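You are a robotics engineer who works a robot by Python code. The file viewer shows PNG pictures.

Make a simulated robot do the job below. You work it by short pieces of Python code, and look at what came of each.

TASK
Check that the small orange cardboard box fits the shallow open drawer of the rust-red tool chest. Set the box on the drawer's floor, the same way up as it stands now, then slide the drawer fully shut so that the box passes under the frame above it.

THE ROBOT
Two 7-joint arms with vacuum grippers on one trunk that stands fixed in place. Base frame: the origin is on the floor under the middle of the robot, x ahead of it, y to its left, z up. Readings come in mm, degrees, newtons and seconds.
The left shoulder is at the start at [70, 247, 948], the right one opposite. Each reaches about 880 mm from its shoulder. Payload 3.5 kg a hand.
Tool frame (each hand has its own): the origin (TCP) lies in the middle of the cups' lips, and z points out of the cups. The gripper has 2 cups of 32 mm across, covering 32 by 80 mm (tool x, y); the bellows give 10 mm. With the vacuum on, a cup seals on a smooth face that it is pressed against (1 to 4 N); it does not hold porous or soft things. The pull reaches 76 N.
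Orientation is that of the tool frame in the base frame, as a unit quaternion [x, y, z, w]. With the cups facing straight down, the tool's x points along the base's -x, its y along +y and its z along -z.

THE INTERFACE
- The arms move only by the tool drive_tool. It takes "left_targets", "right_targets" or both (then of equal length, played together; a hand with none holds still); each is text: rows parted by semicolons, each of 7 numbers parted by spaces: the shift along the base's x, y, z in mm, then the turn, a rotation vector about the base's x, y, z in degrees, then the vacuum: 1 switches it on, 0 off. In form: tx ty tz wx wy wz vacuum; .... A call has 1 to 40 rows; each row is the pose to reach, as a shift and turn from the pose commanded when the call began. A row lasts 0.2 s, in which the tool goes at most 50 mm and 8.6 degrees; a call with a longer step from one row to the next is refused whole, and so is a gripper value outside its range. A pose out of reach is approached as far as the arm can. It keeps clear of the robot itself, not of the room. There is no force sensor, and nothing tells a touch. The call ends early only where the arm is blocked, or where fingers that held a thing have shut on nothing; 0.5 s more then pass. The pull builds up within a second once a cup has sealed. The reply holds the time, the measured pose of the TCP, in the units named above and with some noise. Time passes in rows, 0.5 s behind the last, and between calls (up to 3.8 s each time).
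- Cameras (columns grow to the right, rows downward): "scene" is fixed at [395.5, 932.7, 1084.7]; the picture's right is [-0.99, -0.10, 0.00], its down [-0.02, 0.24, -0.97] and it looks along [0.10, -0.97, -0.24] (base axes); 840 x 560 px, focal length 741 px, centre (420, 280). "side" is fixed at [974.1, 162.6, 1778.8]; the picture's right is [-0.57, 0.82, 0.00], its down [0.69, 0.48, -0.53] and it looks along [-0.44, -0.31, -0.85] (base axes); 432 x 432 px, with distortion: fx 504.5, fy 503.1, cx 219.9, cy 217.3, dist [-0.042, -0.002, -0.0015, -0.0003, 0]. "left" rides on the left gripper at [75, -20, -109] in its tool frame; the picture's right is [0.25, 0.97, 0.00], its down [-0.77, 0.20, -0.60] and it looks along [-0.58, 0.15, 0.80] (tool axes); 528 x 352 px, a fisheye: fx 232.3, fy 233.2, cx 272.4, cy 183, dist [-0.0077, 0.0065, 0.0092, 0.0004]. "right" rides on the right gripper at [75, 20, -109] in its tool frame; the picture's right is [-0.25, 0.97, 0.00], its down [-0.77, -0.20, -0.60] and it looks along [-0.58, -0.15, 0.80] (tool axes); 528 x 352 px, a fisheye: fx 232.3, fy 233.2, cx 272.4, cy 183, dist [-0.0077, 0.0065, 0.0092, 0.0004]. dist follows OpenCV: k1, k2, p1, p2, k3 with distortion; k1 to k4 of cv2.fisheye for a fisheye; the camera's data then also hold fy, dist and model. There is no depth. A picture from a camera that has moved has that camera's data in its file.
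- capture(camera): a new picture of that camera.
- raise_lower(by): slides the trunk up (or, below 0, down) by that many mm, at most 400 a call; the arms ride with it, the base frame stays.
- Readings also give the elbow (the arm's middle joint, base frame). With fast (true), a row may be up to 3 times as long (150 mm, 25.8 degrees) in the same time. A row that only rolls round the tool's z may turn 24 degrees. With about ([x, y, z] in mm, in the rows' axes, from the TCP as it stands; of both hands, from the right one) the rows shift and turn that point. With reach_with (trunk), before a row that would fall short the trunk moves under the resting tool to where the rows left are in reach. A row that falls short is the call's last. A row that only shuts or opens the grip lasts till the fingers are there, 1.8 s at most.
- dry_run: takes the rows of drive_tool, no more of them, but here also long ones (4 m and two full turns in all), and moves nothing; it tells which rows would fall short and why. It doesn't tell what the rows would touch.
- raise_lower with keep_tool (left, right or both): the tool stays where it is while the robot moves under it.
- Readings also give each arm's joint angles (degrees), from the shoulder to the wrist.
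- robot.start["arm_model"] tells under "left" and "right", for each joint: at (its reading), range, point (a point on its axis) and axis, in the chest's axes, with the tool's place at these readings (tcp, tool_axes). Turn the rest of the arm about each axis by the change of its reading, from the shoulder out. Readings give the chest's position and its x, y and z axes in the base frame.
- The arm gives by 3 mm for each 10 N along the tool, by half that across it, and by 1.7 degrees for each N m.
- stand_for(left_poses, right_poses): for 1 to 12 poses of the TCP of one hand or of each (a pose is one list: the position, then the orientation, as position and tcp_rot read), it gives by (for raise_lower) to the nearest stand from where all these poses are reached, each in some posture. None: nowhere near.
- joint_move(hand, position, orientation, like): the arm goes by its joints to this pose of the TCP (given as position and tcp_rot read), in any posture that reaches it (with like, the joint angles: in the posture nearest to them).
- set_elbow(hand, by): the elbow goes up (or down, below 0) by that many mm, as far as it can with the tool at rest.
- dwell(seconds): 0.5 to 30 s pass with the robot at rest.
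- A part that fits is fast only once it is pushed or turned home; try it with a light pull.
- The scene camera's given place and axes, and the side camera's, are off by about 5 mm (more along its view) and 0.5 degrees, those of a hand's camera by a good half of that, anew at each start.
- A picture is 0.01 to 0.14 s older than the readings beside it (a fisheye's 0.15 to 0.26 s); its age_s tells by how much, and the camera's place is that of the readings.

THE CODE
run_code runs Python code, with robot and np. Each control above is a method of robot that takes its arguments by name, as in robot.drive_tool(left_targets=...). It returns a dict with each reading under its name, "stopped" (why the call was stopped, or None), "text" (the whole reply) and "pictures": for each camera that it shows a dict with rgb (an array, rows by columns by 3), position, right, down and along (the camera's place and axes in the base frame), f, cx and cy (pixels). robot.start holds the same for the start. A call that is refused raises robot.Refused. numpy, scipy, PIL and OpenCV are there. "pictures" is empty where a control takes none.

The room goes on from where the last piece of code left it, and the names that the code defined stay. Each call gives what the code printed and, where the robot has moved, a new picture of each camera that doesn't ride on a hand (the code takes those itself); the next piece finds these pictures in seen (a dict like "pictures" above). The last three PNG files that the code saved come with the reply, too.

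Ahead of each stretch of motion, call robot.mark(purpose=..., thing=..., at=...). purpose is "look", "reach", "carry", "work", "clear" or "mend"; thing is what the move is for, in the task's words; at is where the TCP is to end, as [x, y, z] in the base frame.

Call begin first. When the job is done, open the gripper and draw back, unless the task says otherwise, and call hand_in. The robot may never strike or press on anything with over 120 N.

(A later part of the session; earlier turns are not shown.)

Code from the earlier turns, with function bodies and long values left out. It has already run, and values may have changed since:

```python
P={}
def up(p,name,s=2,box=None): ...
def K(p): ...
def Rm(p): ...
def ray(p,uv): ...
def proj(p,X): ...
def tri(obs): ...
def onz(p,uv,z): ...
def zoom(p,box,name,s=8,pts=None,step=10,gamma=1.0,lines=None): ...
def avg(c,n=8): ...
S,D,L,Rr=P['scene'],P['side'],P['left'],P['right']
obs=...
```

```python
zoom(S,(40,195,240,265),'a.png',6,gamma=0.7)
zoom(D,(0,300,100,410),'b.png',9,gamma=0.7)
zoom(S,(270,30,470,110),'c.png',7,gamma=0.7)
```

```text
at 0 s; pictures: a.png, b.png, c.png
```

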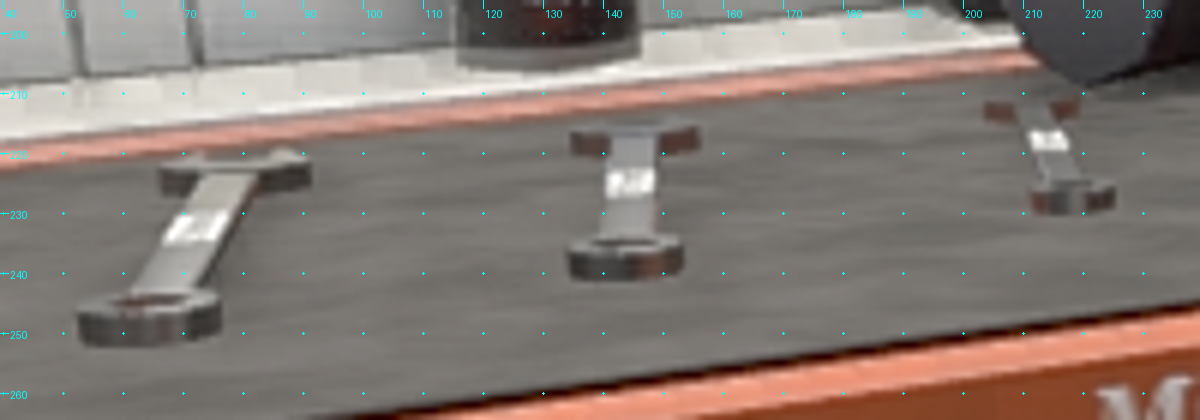

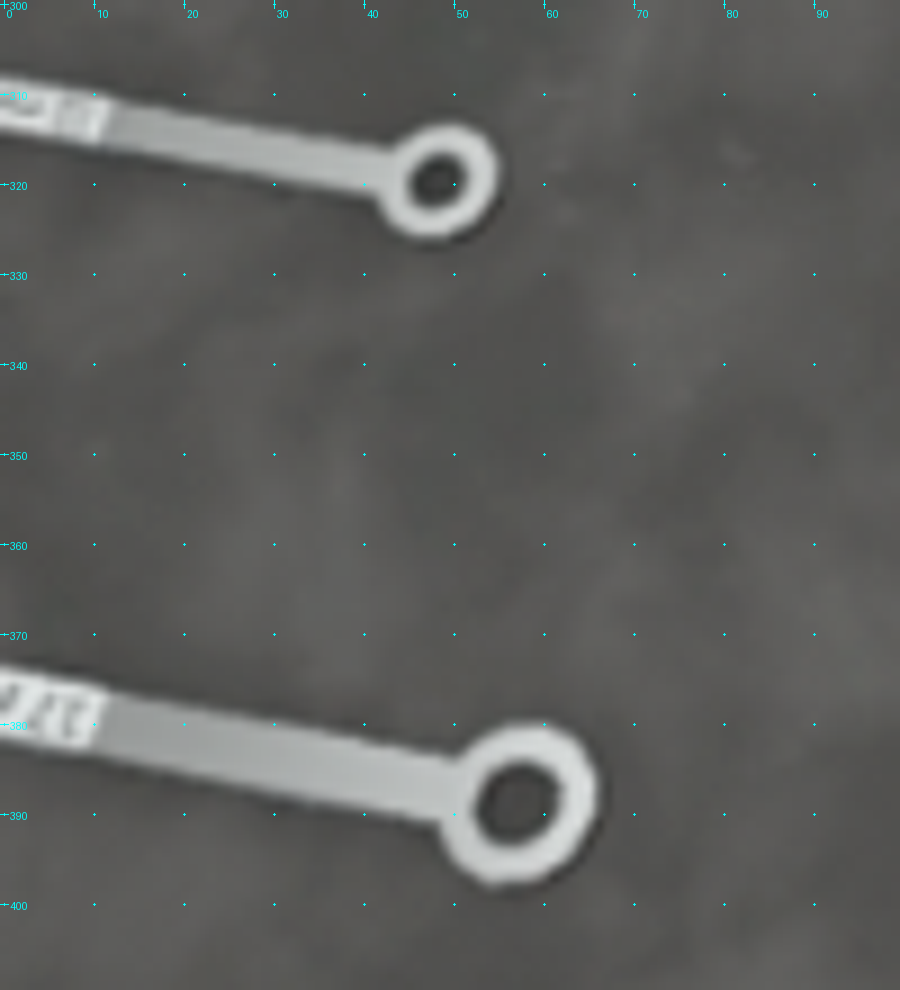

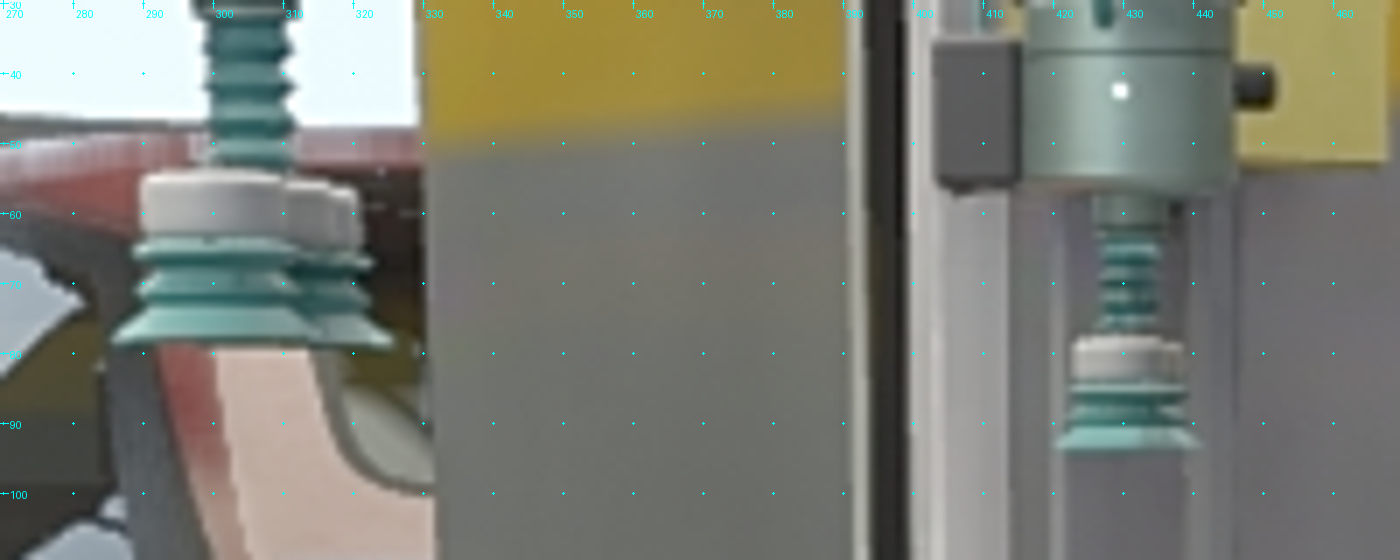

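```python
zoom(D,(90,70,160,130),'a.png',12,gamma=0.7)
zoom(D,(275,230,350,295),'b.png',12,gamma=0.7)
zoom(L,(10,40,80,120),'c.png',12,gamma=0.7)
```

```text
at 0 s; pictures: a.png, b.png, c.png
```

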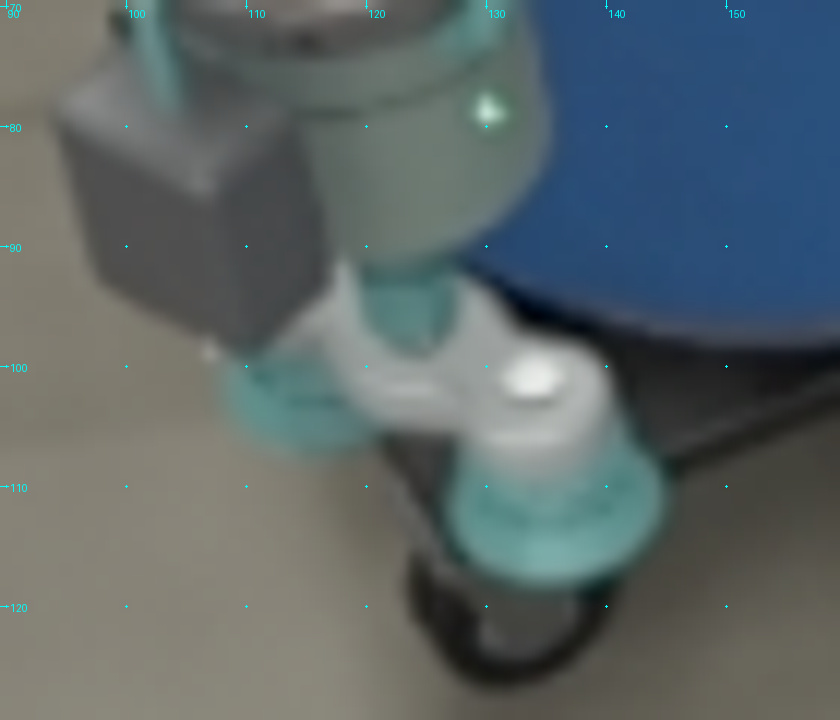

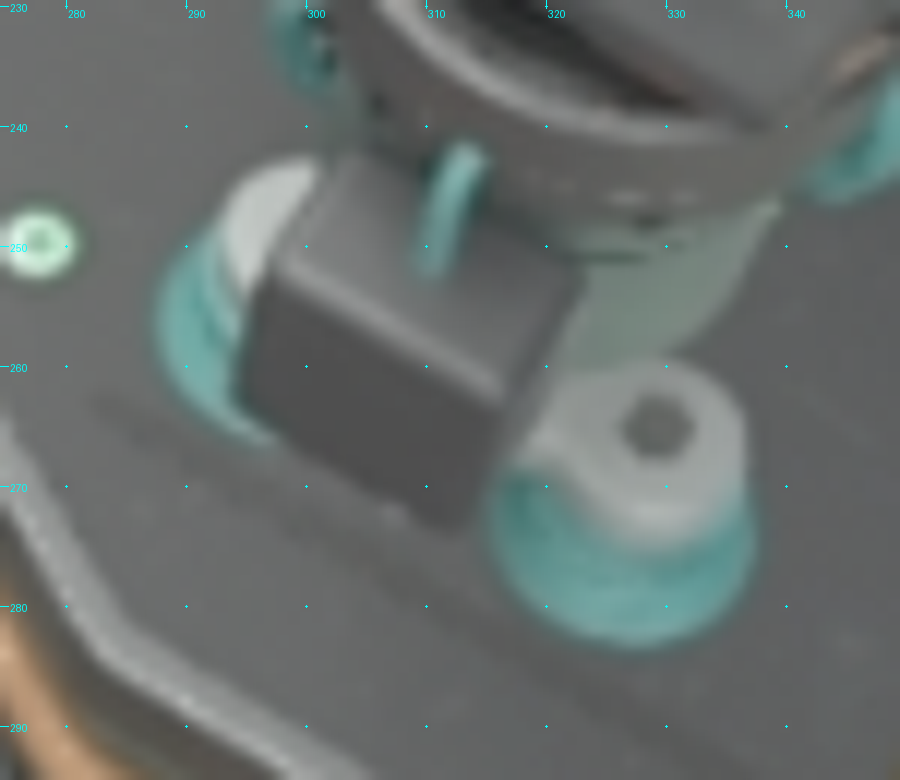

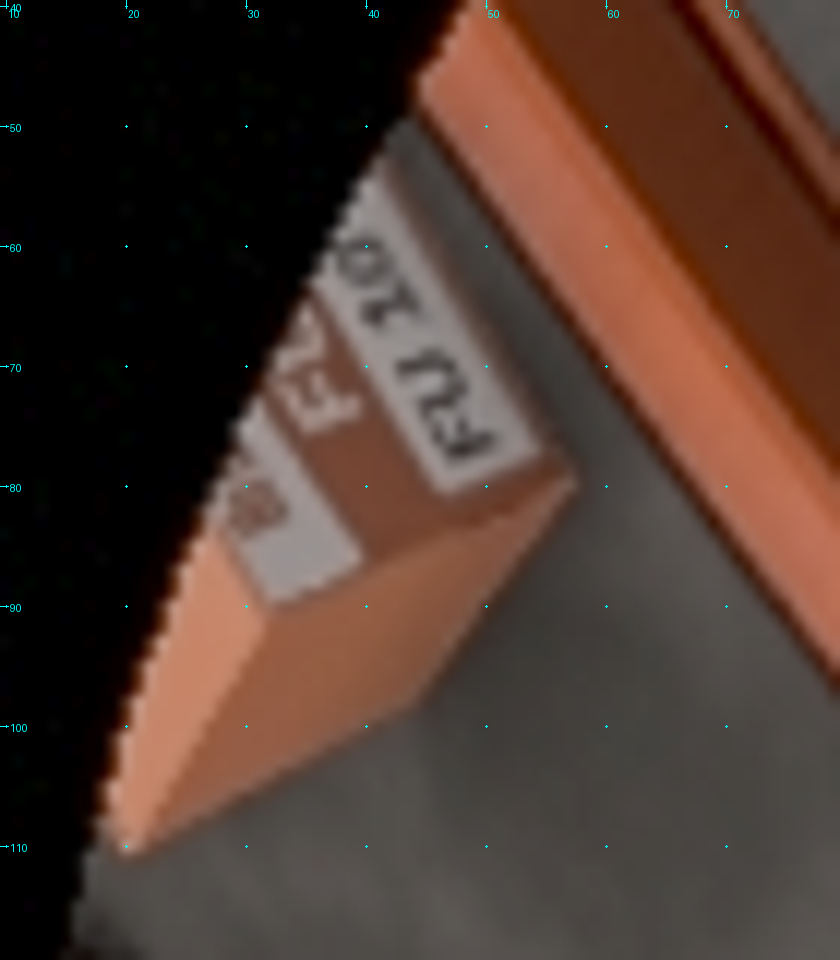

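```python
from scipy.optimize import least_squares
from scipy.spatial.transform import Rotation as Rot
F={
'top_FR':dict(scene=(392.7,185.3),side=(108.3,176.4),right=(267,149.6)),
'top_FL':dict(scene=(344.3,188.6),side=(104.6,215.6),left=(31.9,91)),
'top_BL':dict(scene=(326.8,184.6),side=(70,217.1),left=(20,111.7)),
'top_BR':dict(scene=(375,181),side=(75,177.6)),
'bot_FL':dict(scene=(344.8,227.6),side=(111,232.6),left=(57.8,79.2)),
'bot_BL':dict(scene=(327.8,222),side=(78.5,234.6),left=(44,98.6)),
'bot_FR':dict(scene=(393.2,222.7),right=(268.8,128.2)),
'lab':dict(side=(96,181.6),right=(266.2,166.5)),
'p1t':dict(scene=(287.5,454),side=(185.6,358.6),left=(197.2,77.8),right=(367.6,107)),
'p1m':dict(scene=(305,466.3),side=(209.4,354.8),left=(213.2,66.5),right=(379,92.4)),
'p1e':dict(side=(253,347.8),left=(245.8,46),right=(399.7,65.5)),
'p2t':dict(scene=(228,474.3),side=(194.5,400.2),left=(218.4,103),right=(390,122.2)),
'p2m':dict(scene=(242.3,488.4),side=(216.6,396.8),left=(232.7,94.4),right=(400.1,110.3)),
'p2e':dict(side=(256.8,390.6),left=(261.5,78.6),right=(418,88.7)),
'p3t':dict(scene=(160.4,501.5),left=(240.5,128.2),right=(410,136)),
'p3m':dict(scene=(172,514.6),left=(252.5,121.2),right=(418.1,126.5)),
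'p3e':dict(left=(276.4,108),right=(432.7,108.7)),
'w1':dict(scene=(218.2,225.2),side=(48.1,319.5),left=(83.2,173.1),right=(341.3,236.2)),
'w2':dict(scene=(143.7,235.2),side=(57.1,388.8),left=(124.2,209.6),right=(381,246.9)),
'w3':dict(scene=(64.3,244.6),left=(160.3,239),right=(406.3,254.8)),
'dl':dict(left=(319.3,143.5),right=(471.6,125.3)),
'dr':dict(scene=(538.5,398.3),side=(244.3,215.4)),
'hr':dict(scene=(547.5,410.6),side=(256.6,219.4)),
'hl':dict(left=(326.5,135.8),right=(474.3,115.8)),
'led':dict(scene=(429.5,42.4),side=(130.1,78.6)),
'rim':dict(scene=(419.5,222),side=(114.2,174.6),right=(238,108.7)),
}
lp=np.array(robot.start['left_position']);rp=np.array(robot.start['right_position'])
KN=[('scene',lp+[0,24,0],(300.2,78.6)),('scene',lp+[0,-24,0],(312.4,79.3)),('scene',rp+[0,24,0],(429.8,93.4)),
('side',rp+[0,24,0],(135.7,111.2)),('side',lp+[0,24,0],(326.4,274))]
for c,X,uv in KN: print(c,proj(P[c],X)-uv)
cams=['scene','side','left','right']
def adj(p,x):
    q=dict(p);R=Rm(p)@Rot.from_rotvec(np.radians(x[3:6])).as_matrix().T
    q['position']=p['position']+x[:3];q['right'],q['down'],q['along']=R;return q
names=list(F)
X0=np.array([tri([(P[c],uv) for c,uv in F[n].items()])[0] for n in names])
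def res(x):
    C={c:adj(P[c],x[6*i:6*i+6]) for i,c in enumerate(cams)};X=x[24:].reshape(-1,3);r=[]
    for n,Xi in zip(names,X):
        for c,uv in F[n].items(): r+=list((proj(C[c],Xi)[0]-uv)/0.4)
    for c,Xi,uv in KN: r+=list((proj(C[c],Xi)[0]-uv)/0.6)
    for i,c in enumerate(cams):
        s=1 if i<2 else .55
        r+=list(x[6*i:6*i+3]/(4*s))+list(x[6*i+3:6*i+6]/(.4*s))
    return np.array(r)
sol=least_squares(res,np.r_[np.zeros(24),X0.ravel()],loss='soft_l1')
print(sol.x[:24].reshape(4,6).round(2),np.sqrt(np.mean(sol.fun**2)))
C={c:adj(P[c],sol.x[6*i:6*i+6]) for i,c in enumerate(cams)}
XX=dict(zip(names,sol.x[24:].reshape(-1,3)))
for n in names: print(n,XX[n].round(1),[(c[:2],(proj(C[c],XX[n])[0]-uv).round(1).tolist()) for c,uv in F[n].items()])
for c,X,uv in KN: print(c,proj(C[c],X)-uv)
```

```text
scene [[5.72692193 2.14811699]]
scene [[3.878066   2.36987824]]
scene [[3.43913567 2.99198886]]
side [[-0.39096812 -2.98405874]]
side [[ 0.17641097 -4.3525809 ]]
[[-5.84 -1.13  1.58  0.24  0.16  0.02]
 [-1.58 -2.02  2.48  0.01  0.22  0.12]
 [ 0.96 -0.57 -2.15  0.15 -0.01  0.04]
 [-1.05  1.22  4.24  0.16 -0.17 -0.22]] 0.5260133598849077
top_FR [ 578.5 -405.6  925.7] [('sc', [0.1, 0.1]), ('si', [-1.0, -0.1]), ('ri', [0.2, -0.1])]
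top_FL [ 655.6 -343.1  925.9] [('sc', [-0.2, 0.2]), ('si', [0.2, -0.2]), ('le', [-0.1, 0.1])]
top_BL [ 699.3 -397.7  926.4] [('sc', [-0.2, -0.1]), ('si', [-0.1, -0.1]), ('le', [0.1, -0.2])]
top_BR [ 620.5 -459.1  926.8] [('sc', [-0.2, 0.1]), ('si', [0.1, -0.3])]
bot_FL [ 655.4 -342.7  857.1] [('sc', [0.3, 0.1]), ('si', [0.1, 0.1]), ('le', [-0.2, 0.3])]
bot_BL [ 699.  -396.7  857.6] [('sc', [-0.1, -0.1]), ('si', [-0.1, -0.1]), ('le', [0.3, -0.1])]
bot_FR [ 577.9 -404.   857.2] [('sc', [0.1, 0.0]), ('ri', [0.0, 0.1])]
lab [ 603.4 -414.1  927.4] [('si', [0.2, 0.1]), ('ri', [-0.1, 0.1])]
p1t [ 712.2 -123.4  528. ] [('sc', [-0.4, -0.2]), ('si', [0.0, 0.1]), ('le', [0.1, -0.3]), ('ri', [-0.3, -0.8])]
p1m [671.1 -79.9 531.5] [('sc', [0.3, 0.1]), ('si', [-0.1, 0.1]), ('le', [-0.1, 0.3]), ('ri', [0.3, 0.0])]
p1e [592.5  -0.  530.4] [('si', [0.0, 0.1]), ('le', [-0.1, -0.0]), ('ri', [0.1, -0.0])]
p2t [781.  -44.7 530.6] [('sc', [-0.1, 0.1]), ('si', [-0.0, -0.2]), ('le', [0.0, 0.2]), ('ri', [0.0, -0.1])]
p2m [744.7  -5.6 531.5] [('sc', [0.3, 0.1]), ('si', [-0.1, 0.0]), ('le', [0.2, 0.3]), ('ri', [0.0, 0.3])]
p2e [676.6  66.1 531.6] [('si', [0.1, 0.0]), ('le', [-0.1, -0.1]), ('ri', [-0.1, 0.2])]
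p3t [848.8  38.6 530. ] [('sc', [-0.1, -0.1]), ('le', [-0.0, -0.2]), ('ri', [-0.0, -0.2])]
p3m [816.9  71.3 531.3] [('sc', [0.1, 0.0]), ('le', [0.1, 0.2]), ('ri', [-0.0, 0.1])]
p3e [755.3 131.9 532.4] [('le', [-0.0, 0.0]), ('ri', [0.0, -0.0])]
w1 [ 874.1 -308.9  862.9] [('sc', [0.1, 0.1]), ('si', [0.0, 0.1]), ('le', [-0.1, 0.1]), ('ri', [0.0, 0.1])]
w2 [ 958.8 -201.6  863.5] [('sc', [0.0, -0.1]), ('si', [-0.1, 0.1]), ('le', [0.1, -0.2]), ('ri', [-0.0, -0.0])]
w3 [1040.1 -109.9  863.9] [('sc', [0.0, 0.1]), ('le', [-0.1, -0.1]), ('ri', [0.1, 0.2])]
dl [806.5 277.2 600.5] [('le', [-0.1, 0.2]), ('ri', [0.0, -0.3])]
dr [ 312.6 -216.3  602.6] [('sc', [-0.0, 0.0]), ('si', [0.0, -0.0])]
hr [ 299.8 -183.3  596. ] [('sc', [-0.1, 0.0]), ('si', [0.0, -0.1])]
hl [777.7 292.3 592.5] [('le', [0.1, -0.3]), ('ri', [-0.1, 0.5])]
led [ 508.1 -355.2 1170.3] [('sc', [0.1, -0.1]), ('si', [-0.0, 0.1])]
rim [ 533.6 -442.2  853.5] [('sc', [-0.1, -0.2]), ('si', [0.1, 0.6]), ('ri', [-0.2, -0.2])]
scene [[ 0.53348119 -0.27673861]]
scene [[-1.01409122 -0.1050826 ]]
scene [[0.25158659 0.41227831]]
side [[0.01697525 0.23483544]]
side [[-0.00893679 -0.27112334]]
at 0 s; pictures: none, as the robot has not moved
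```

```python
S,D,L,Rr=[C[c] for c in cams]
ang=np.radians(45.0);U=np.array([np.cos(ang),np.sin(ang),0]);N=np.array([-np.sin(ang),np.cos(ang),0]);Z=np.array([0,0,1.])
cf=lambda X:np.array([X@U,X@N,X[2]])
W=lambda u,n,z:u*U+n*N+z*Z
def onp(p,uv,nrm,d0):
    o,d=ray(p,uv);return o+d*(d0-o@nrm)/(d@nrm)
for n in names: print(n,cf(XX[n]).round(1))
print('top handle right end',cf(tri([(D,(139,192)),(Rr,(264,81))])[0]).round(1))
X,e=tri([(L,(308,132.5)),(Rr,(456.5,117))]);print('floor corner left front',cf(X).round(1),e)
X,e=tri([(L,(313,140)),(Rr,(466,124))]);print('wall top corner left front',cf(X).round(1),e)
zoom(S,(380,215,460,375),'a.png',7,gamma=0.6)
zoom(S,(0,265,120,470),'b.png',5,gamma=0.6)
zoom(Rr,(220,0,380,110),'c.png',8,gamma=0.5)
```

```text
top_FR [ 122.3 -695.8  925.7]
top_FL [ 221.  -706.2  925.9]
top_BL [ 213.3 -775.7  926.4]
top_BR [ 114.1 -763.3  926.8]
bot_FL [ 221.1 -705.8  857.1]
bot_BL [ 213.8 -774.8  857.6]
bot_FR [ 123.  -694.3  857.2]
lab [ 133.9 -719.5  927.4]
p1t [ 416.3 -590.9  528. ]
p1m [ 418.  -531.   531.5]
p1e [ 418.9 -419.   530.4]
p2t [ 520.6 -583.9  530.6]
p2m [ 522.6 -530.5  531.5]
p2e [ 525.1 -431.7  531.6]
p3t [ 627.5 -572.9  530. ]
p3m [ 628.1 -527.2  531.3]
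p3e [ 627.3 -440.8  532.4]
w1 [ 399.7 -836.5  862.9]
w2 [ 535.4 -820.5  863.5]
w3 [ 657.8 -813.1  863.9]
dl [ 766.3 -374.3  600.5]
dr [  68.1 -374.   602.6]
hr [  82.4 -341.6  596. ]
hl [ 756.6 -343.2  592.5]
led [ 108.1 -610.5 1170.3]
rim [  64.6 -690.   853.5]
top handle right end [  83.  -642.   800.5]
floor corner left front [ 745.5 -390.8  537. ] [array([ 0.4, -0.8]), array([-0.1,  0.8])]
wall top corner left front [ 753.2 -386.9  587.2] [array([-0.1,  0.1]), array([ 0. , -0.1])]
at 0 s; pictures: a.png, b.png, c.png
```

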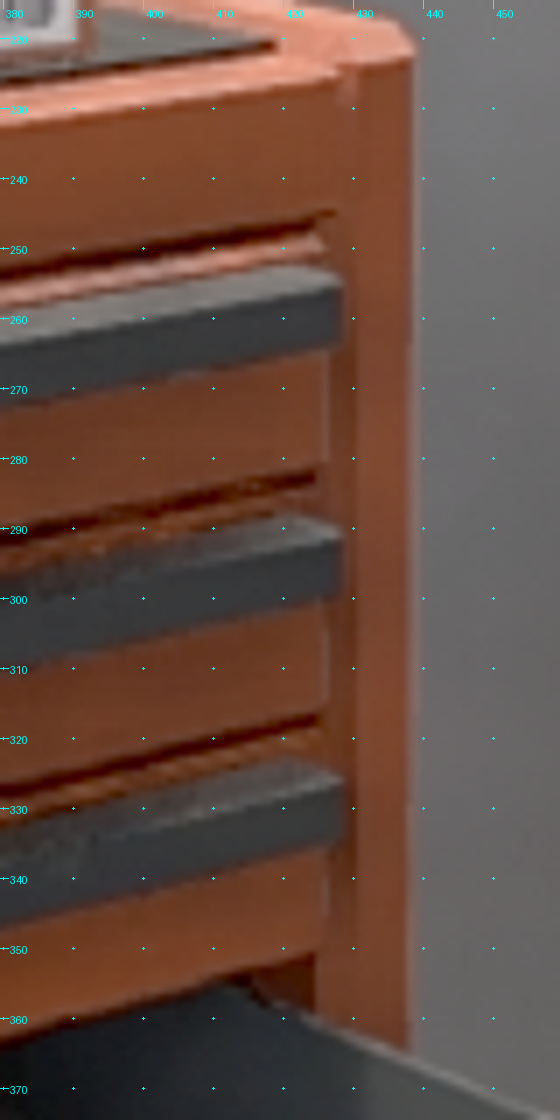

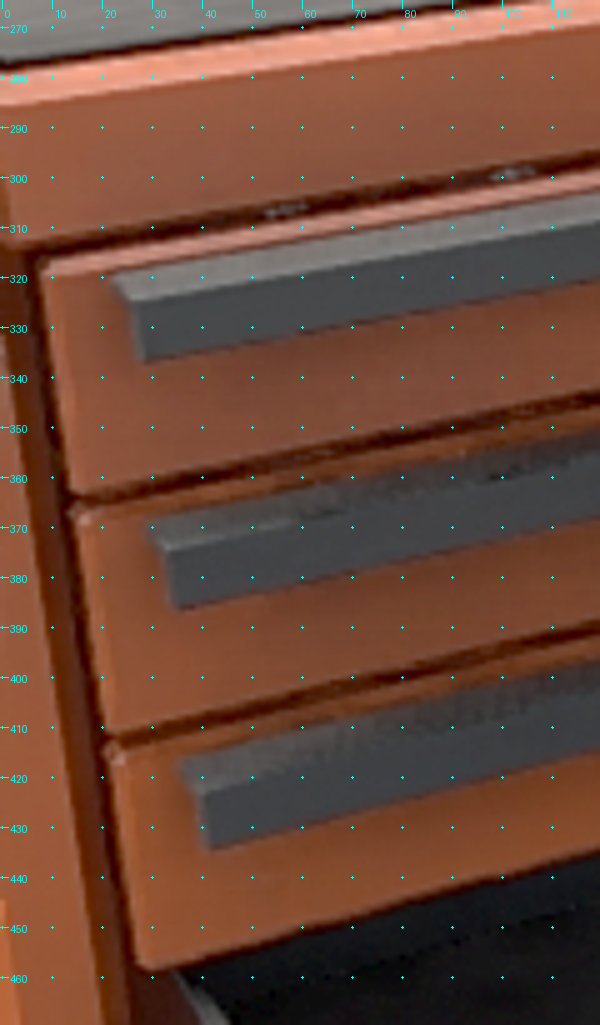

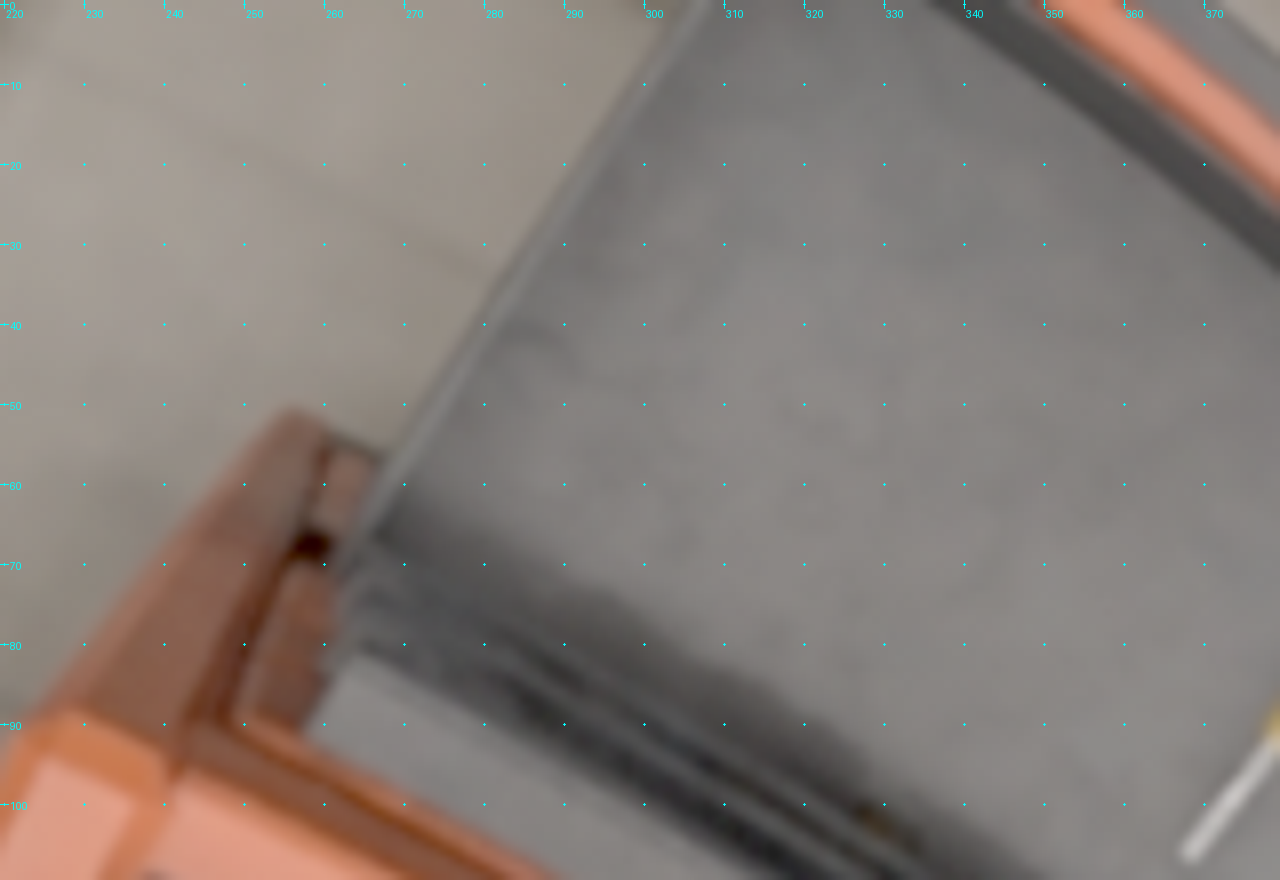

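```python
X,e=tri([(D,(139,192)),(Rr,(264,81)),(S,(428.5,255))]);print('top handle corner',cf(X).round(1),e)
for nm,uv in dict(h1t=(428.5,255),h1b=(428.5,263.7),h2t=(428.5,290.5),h3t=(428.5,326),h3b=(428.5,334.5),h4t=(547.5,410.6),h4b=(547,421)).items():
    print(nm,cf(onp(S,uv,U,82.5)).round(1))
for nm,uv in dict(h1t=(26,324.5),h1b=(27.5,337),h2t=(33,374),h3t=(39.7,423),h3b=(41,434.7)).items():
    print(nm,cf(onp(S,uv,N,-642)).round(1),cf(onp(S,uv,U,756.6)).round(1))
for nm,uv in dict(h1in=(21.5,319.5),h3in=(35,416.5)).items():
    print(nm,cf(onp(S,uv,U,756.6)).round(1))
for nm,uv in dict(d3botL=(28,458.5),d3botR=(426.5,350),d3mid=(200,413),d5top=(37,516),d3topL=(21,413.5)).items():
    print(nm,cf(onp(S,uv,N,-666)).round(1))
for nm,uv in dict(d4botR=(540.5,447),d4topR=(542.5,400.5),d4bot=(466,479)).items():
    print(nm,cf(onp(S,uv,N,-366)).round(1))
# right wall: floor line in scene and side
def line2(p1,a,b,p2,c):
    o,d1=ray(p1,a);_,d2=ray(p1,b);nr=np.cross(d1,d2);return onp(p2,c,nr,nr@o)
print('floor edge',cf(line2(S,(432,395.5),(477,417.5),D,(240.5,234))).round(1),cf(line2(S,(432,395.5),(477,417.5),D,(180,243.3))).round(1))
print('wall top',cf(line2(S,(438,365.3),(522,401.3),D,(240,222))).round(1),cf(line2(S,(438,365.3),(522,401.3),D,(160,234.5))).round(1))
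print('hammer',cf(onz(S,(158,463),535)).round(1),cf(onz(S,(305,413),535)).round(1),cf(onz(S,(330,420),535)).round(1))
print('back corner',cf(onz(S,(379,372),526)).round(1))
zoom(S,(0,200,570,560),'a.png',2,gamma=0.5,step=50)
```

```text
top handle corner [  82.7 -641.8  800.1] [array([-0.1, -0. ]), array([ 0. , -0.4]), array([-0.3, -0. ])]
h1t [  82.5 -641.1  800.1]
h1b [  82.5 -641.   783.8]
h2t [  82.5 -640.6  732.8]
h3t [  82.5 -640.   663.8]
h3b [  82.5 -639.9  647.1]
h4t [  82.5 -341.4  596.2]
h4b [  82.5 -341.4  578.2]
h1t [ 753.7 -642.   798.3] [ 756.6 -625.6  802.9]
h1b [ 753.9 -642.   781.4] [ 756.6 -626.6  786. ]
h2t [ 753.2 -642.   730.4] [ 756.6 -622.8  737.1]
h3t [ 753. -642.  661.] [ 756.6 -621.4  669.5]
h3b [ 753.3 -642.   644.1] [ 756.6 -623.1  652.3]
h1in [ 756.6 -650.6  803.5]
h3in [ 756.6 -647.1  669.5]
d3botL [ 768.5 -666.   604.5]
d3botR [  65.6 -666.   605.3]
d3mid [ 524.4 -666.   602.5]
d5top [ 767.3 -666.   516.3]
d3topL [ 769.4 -666.   670.8]
d4botR [  66.9 -366.   518. ]
d4topR [  67.2 -366.   601.1]
d4bot [ 234.6 -366.   517.6]
floor edge [  80.4 -384.3  524.3] [  82.8 -560.8  527.1]
wall top [  81.4 -388.4  592.8] [  85.  -611.7  595.2]
hammer [ 592.4 -676.3  535. ] [ 321.5 -695.6  535. ] [ 302.5 -642.8  535. ]
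back corner [  86.7 -795.1  526. ]
at 0 s; pictures: a.png
```

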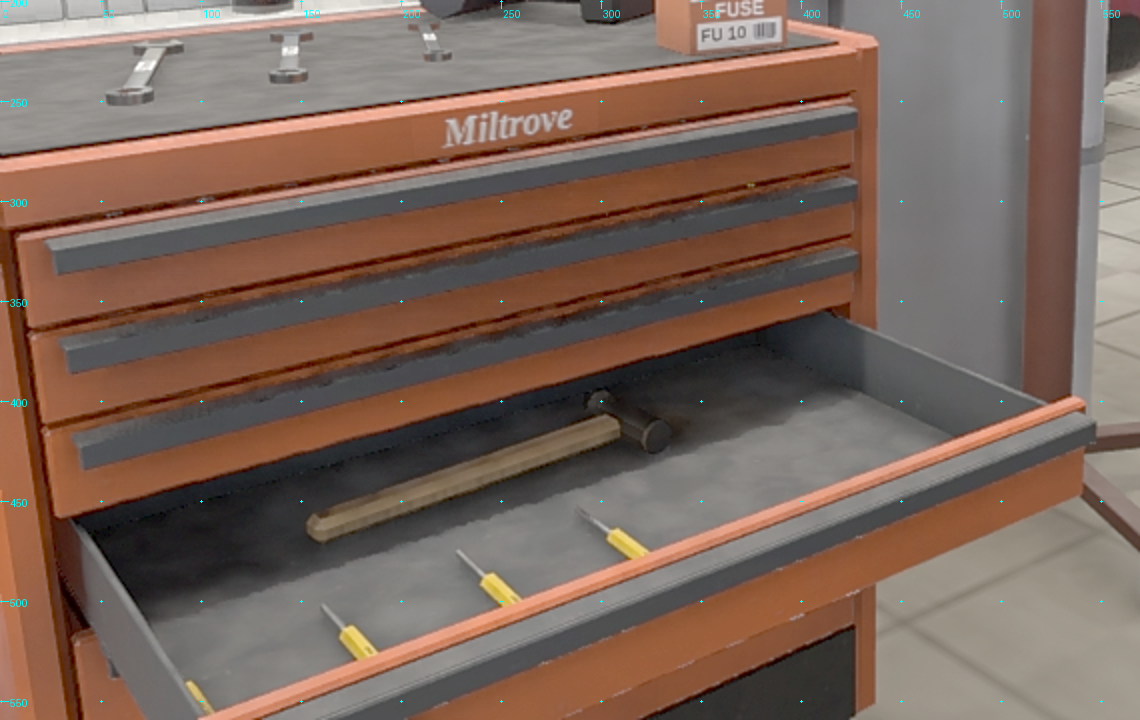

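```python
from scipy.interpolate import CubicSpline
from scipy.special import comb
Rdown=Rot.from_quat([0,1,0,0])
yaw=lambda a:Rot.from_euler('z',a,degrees=True)*Rdown
top=np.array([XX[k] for k in ['top_FR','top_FL','top_BL','top_BR']]);bc=top.mean(0)
v=(top[1]-top[0])+(top[2]-top[3]);ba=np.degrees(np.arctan2(v[1],v[0]));print(bc,ba)
Rpick=yaw(ba-90);Rplace=yaw(-45)
Rpush=Rot.from_matrix(np.array([-Z,U,-N]).T);print(np.linalg.det(np.array([-Z,U,-N])))
cmd={'left':[lp.copy(),Rdown],'right':[rp.copy(),Rdown]}
def bez(c,t):
    c=np.array(c,float);n=len(c)-1;t=np.asarray(t)[:,None]
    return sum(comb(n,i)*t**i*(1-t)**(n-i)*c[i] for i in range(n+1))
def prof(n,a=0.3,b=0.3):
    t=np.linspace(0,1,2001);v=np.minimum(1,np.minimum(t/a,(1-t)/b));v=np.sin(v*np.pi/2)
    s=np.cumsum(v);s/=s[-1];return np.interp(np.arange(1,n+1)/n,t,s)
def path(hand,ctrl,R1,n,rspan=(0,1),a=.3,b=.3):
    p0,R0=cmd[hand];t=np.linspace(0,1,1001);q=bez([p0]+list(ctrl),t)
    l=np.r_[0,np.cumsum(np.linalg.norm(np.diff(q,axis=0),axis=1))];s=prof(n,a,b)
    pts=np.stack([np.interp(s*l[-1],l,q[:,i]) for i in range(3)],1)
    rv=(R1*R0.inv()).as_rotvec();f=np.clip((s-rspan[0])/(rspan[1]-rspan[0]),0,1)
    return [(p,Rot.from_rotvec(rv*k)*R0) for p,k in zip(pts,f)]
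def rows(hand,poses,vac):
    p0,R0=cmd[hand];vac=np.broadcast_to(vac,len(poses));out=[];pp,Rp=p0,R0;m=[0,0]
    for (p,R),g in zip(poses,vac):
        m=[max(m[0],np.linalg.norm(p-pp)),max(m[1],np.degrees((R*Rp.inv()).magnitude()))];pp,Rp=p,R
        out.append(' '.join(f'{x:.2f}' for x in np.r_[p-p0,np.degrees((R*R0.inv()).as_rotvec())])+f' {int(g)}')
    print(hand,len(out),'rows, max step',np.round(m,1));return '; '.join(out)
pose=lambda p,R:[float(x) for x in np.r_[p,R.as_quat()]]
place=W(250,-480,595)
print(robot.stand_for(right_poses=[pose(bc,Rpick),pose(bc+[0,0,60],Rpick),pose(place,Rplace)])['text'])
print(robot.stand_for(left_poses=[pose(W(417,n,548),Rpush) for n in (-320,-500,-685)])['text'])
pp=path('right',[rp+[70,-10,-20],bc+[0,0,110],bc+[0,0,35]],Rpick,9,(0,.95))
print(robot.dry_run(right_targets=rows('right',pp+[(bc,Rpick),(bc+[0,0,50],Rpick),(place+[0,0,370],Rplace),(place+[0,0,250],Rplace)],0))['text'])
```

```text
[ 638.46799552 -401.36685757  926.19681353] 38.44389906672227
1.0
by: 100.0
by: -300.0
right 13 rows, max step [268.5   7.7]
every row is in reach
at 0 s; pictures: scene, side
```

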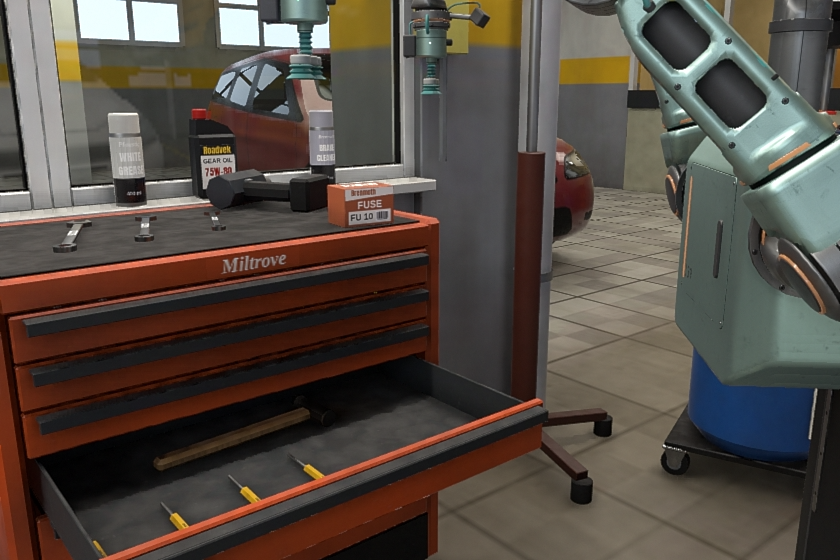

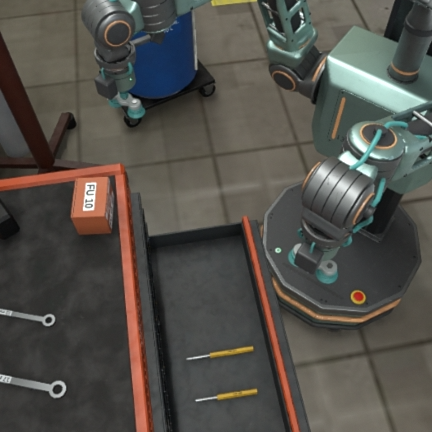

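```python
AM=robot.start['arm_model']
def fk(h,q,cz=947.6):
    m=AM[h];R=np.eye(3);t=np.zeros(3);pts=[]
    for i in range(7):
        p=np.array(m['point'][i]);a=np.array(m['axis'][i]);a=a/np.linalg.norm(a)
        pts.append(R@p+t)
        Ri=Rot.from_rotvec(a*np.radians(q[i]-m['at'][i])).as_matrix()
        t=t+R@(p-Ri@p);R=R@Ri
    o=np.array([0,0,cz])
    return R@m['tcp']+t+o,Rot.from_matrix(R@np.array(m['tool_axes']).T),np.array(pts)+o
def ik(h,p,R,q0,cz):
    rg=np.array(AM[h]['range'])
    def f(q):
        a,b,_=fk(h,q,cz);return np.r_[a-p,np.degrees((b*R.inv()).as_rotvec())*3,(q-q0)*.02]
    s=least_squares(f,np.clip(q0,rg[:,0]+1.1,rg[:,1]-1.1),bounds=(rg[:,0]+1,rg[:,1]-1));return s.x,np.linalg.norm(s.fun[:6])
def sim(h,seq,q=None):
    q=np.array(AM[h]['at']) if q is None else np.array(q)
    for p,R,cz in seq:
        q,e=ik(h,p,R,q,cz);pts=fk(h,q,cz)[2];print(cf(p).round(),cz,q.round(),round(e,1),'elbow',cf(pts[3]).round(),'w',cf(pts[4]).round())
sim('right',[(bc+[0,0,35],Rpick,948),(bc,Rpick,948),(place+[0,0,350],Rplace,948),(place,Rplace,648),(place+[0,0,150],Rplace,648),(W(150,-480,760),Rplace,648)])
sim('left',[(lp-[0,0,300],Rdown,648),(W(440,-270,700),Rot.from_rotvec((Rpush*Rdown.inv()).as_rotvec()*.5)*Rdown,648)]+[(W(417,n,548),Rpush,648) for n in (-280,-320,-400,-500,-600,-685)])
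```

```text
[ 168. -735.  961.] 948 [139.  11.  -3.  60.  29. -77.  14.] 0.0 elbow [   6. -453. 1191.] w [ 158. -660. 1169.]
[ 168. -735.  926.] 948 [138.  13.  -0.  64.  29. -71.  15.] 0.0 elbow [ 1.000e+00 -4.610e+02  1.185e+03] w [ 157. -663. 1142.]
[ 250. -480.  945.] 948 [156.   7.  27.  99.  33. -58.  40.] 0.0 elbow [ -26. -364. 1263.] w [ 208. -429. 1176.]
[ 250. -480.  595.] 648 [152.   8.  28. 103.  31. -51.  42.] 0.0 elbow [ -15. -384.  950.] w [ 210. -435.  834.]
[ 250. -480.  745.] 648 [163.   1.  22.  87.  31. -75.  35.] 0.0 elbow [ -29. -316.  981.] w [ 206. -419.  955.]
[ 150. -480.  760.] 648 [169.  15.  31.  97.  65. -70.  11.] 0.0 elbow [-114. -343.  986.] w [ 136. -409.  977.]
[ 485. -376.  803.] 648 [144. -13.  13.  44.  14. -99.   4.] 0.0 elbow [325. -95. 913.] w [ 435. -318.  981.]
[ 440. -270.  700.] 648 [169.  27.  35. 126.  21. -10. -10.] 0.0 elbow [388. 166. 964.] w [389. -77. 877.]
[ 417. -280.  548.] 648 [ 105.   50.   38.  138.  -49.   28. -115.] 0.1 elbow [580. 140. 686.] w [451. -22. 532.]
[ 417. -320.  548.] 648 [ 104.   44.   41.  132.  -48.   32. -110.] 0.0 elbow [579.  98. 693.] w [455. -64. 534.]
[ 417. -400.  548.] 648 [104.  33.  46. 119. -42.  35. -98.] 0.0 elbow [565.  29. 701.] w [ 461. -146.  542.]
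[ 417. -500.  548.] 648 [101.  20.  52. 100. -32.  33. -85.] 0.0 elbow [536. -44. 695.] w [ 459. -245.  552.]
[ 417. -600.  548.] 648 [ 96.   8.  58.  76. -23.  25. -75.] 0.0 elbow [ 491. -113.  672.] w [ 449. -339.  556.]
[ 417. -685.  548.] 648 [ 90.  -7.  60.  46. -18.  12. -70.] 0.0 elbow [ 421. -174.  634.] w [ 432. -419.  554.]
at 0 s; pictures: none, as the robot has not moved
```

```python
def go(vac=None,**kw):
    args={h+'_targets':rows(h,ps,vac[h]) for h,ps in kw.items()}
    r=robot.drive_tool(**args)
    for h,ps in kw.items(): cmd[h]=[ps[-1][0].copy(),ps[-1][1]]
    print('stopped',r['stopped']);print(r['text']);return r
# hand camera corrections, kept in the camera's own axes
def fix(c,p):
    R0=Rm(P[c]);R1=Rm(C[c]);q=dict(p);R=Rm(p)
    q['position']=p['position']+R.T@(R0@(C[c]['position']-P[c]['position']))
    q['right'],q['down'],q['along']=R1@R0.T@R;return q
cap=lambda c,n=4:fix(c,avg(c,n))
robot.mark(purpose='reach',thing='small orange cardboard box',at=[float(x) for x in bc.round(1)])
r=go(vac={'right':0},right=pp)
h=cap('right');s1=cap('scene');d1=cap('side')
E=[(top[i],top[(i+1)%4]) for i in range(4)]
zoom(h,(150,30,400,250),'a.png',4,lines=E,step=20)
zoom(s1,(300,120,420,240),'b.png',8,lines=E)
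print(cmd['right'][0])
```

```text
right 9 rows, max step [28.2  7.7]
stopped None
time_s: 2.3
left_position: [608.9, 77.7, 1103.1]
left_tcp_rot: [0.0, 1.0, 0.0, 0.0]
left_joint angles: [144.3, -12.5, 13.1, 43.8, 14.1, -99.0, 4.0]
left_elbow: [299.5, 165.9, 1211.1]
right_position: [639.8, -399.0, 961.4]
right_tcp_rot: [0.435, 0.9, 0.001, -0.002]
right_joint angles: [138.1, 10.9, -2.0, 58.5, 31.4, -77.3, 12.2]
right_elbow: [326.0, -315.2, 1186.2]
right joints allow a turn about the tool's z of: [210.0, -290.0]
trunk travel left (down, up): [-443.0, 397.0]
chest position: [0.9, 0.2, 947.7]
chest axes: [[1.0, 0.0, -0.0004], [0.0, 1.0, -0.0001], [0.0004, 0.0001, 1.0]]
[ 638.46799552 -401.36685757  961.19681353]
at 2 s; pictures: scene, side, a.png, b.png
```

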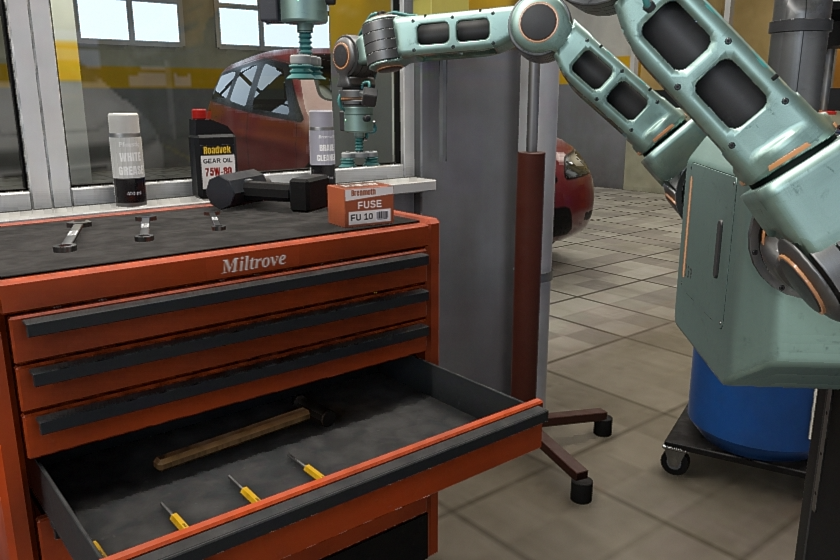

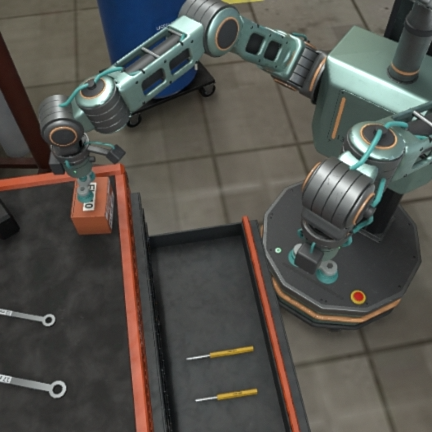

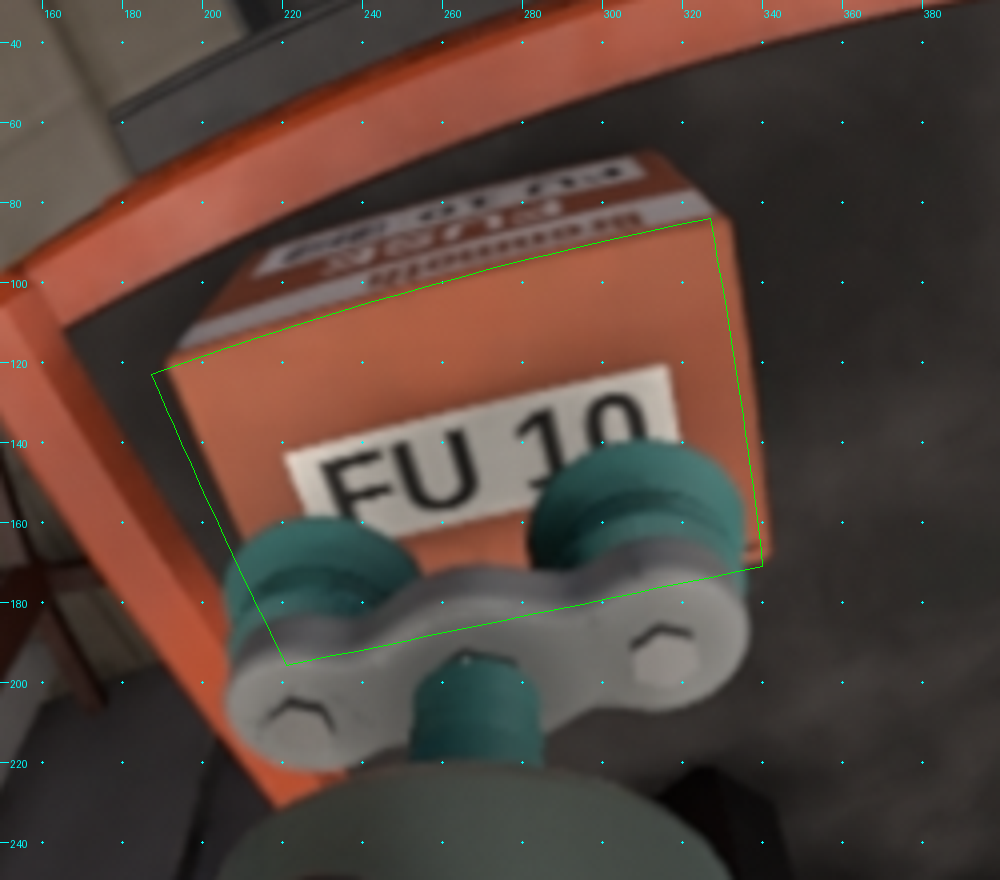

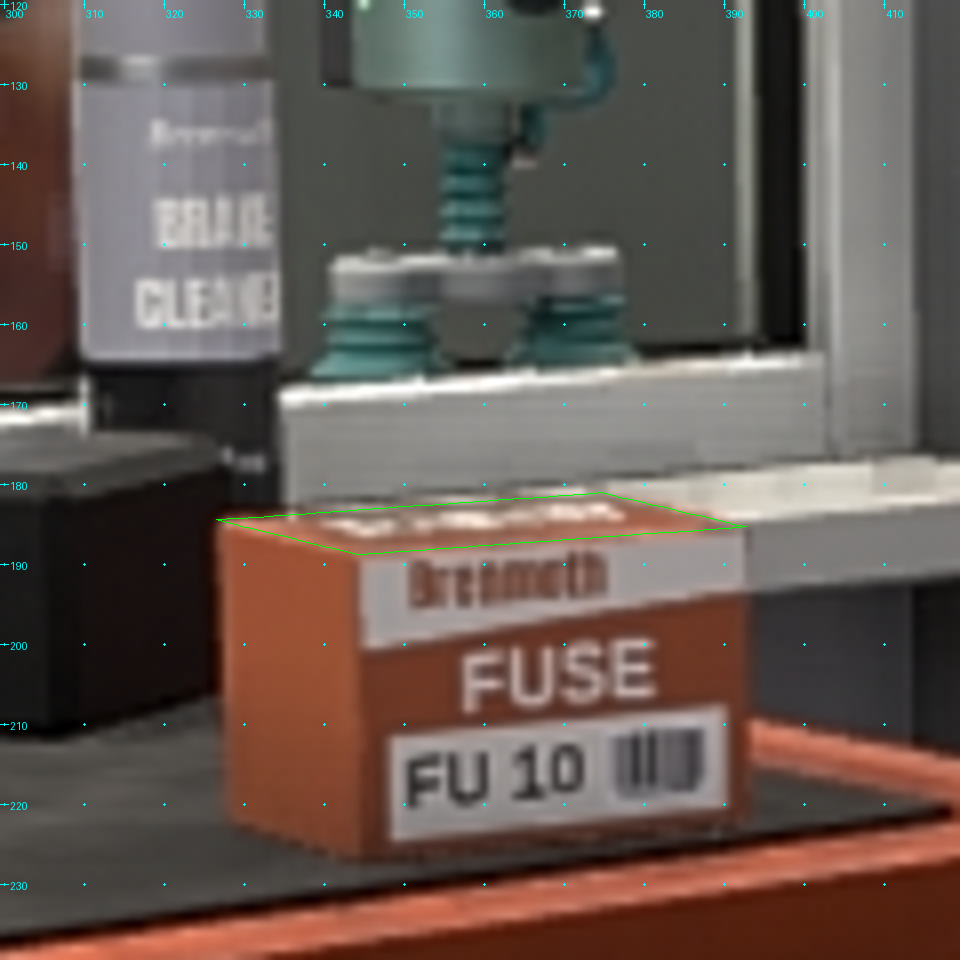

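```python
g=bc+[0.5,0,-5]
ps=path('right',[g],Rpick,4,a=.3,b=.6);ps+= [ps[-1]]*2
r=go(vac={'right':[0,0,0,1,1,1]},right=ps)
h2=cap('right');s2=cap('scene')
zoom(h2,(120,30,420,260),'a.png',4,lines=E,step=20)
zoom(s2,(300,120,420,240),'b.png',8,lines=E)
```

```text
right 6 rows, max step [14.8  0. ]
stopped None
time_s: 3.6
left_position: [609.0, 79.1, 1103.3]
left_tcp_rot: [0.0, 1.0, 0.0, 0.0]
left_joint angles: [144.3, -12.5, 13.2, 43.8, 14.1, -99.0, 4.0]
left_elbow: [299.5, 165.9, 1211.1]
right_position: [639.6, -400.8, 924.2]
right_tcp_rot: [0.435, 0.9, 0.001, -0.001]
right_joint angles: [137.2, 13.0, 0.8, 63.1, 31.6, -70.9, 13.2]
right_elbow: [329.4, -327.4, 1180.9]
right joints allow a turn about the tool's z of: [200.0, -270.0]
trunk travel left (down, up): [-443.0, 397.0]
chest position: [-0.8, 1.0, 948.8]
chest axes: [[1.0, -0.0001, 0.0005], [0.0001, 1.0, -0.0004], [-0.0005, 0.0004, 1.0]]
at 4 s; pictures: scene, side, a.png, b.png
```

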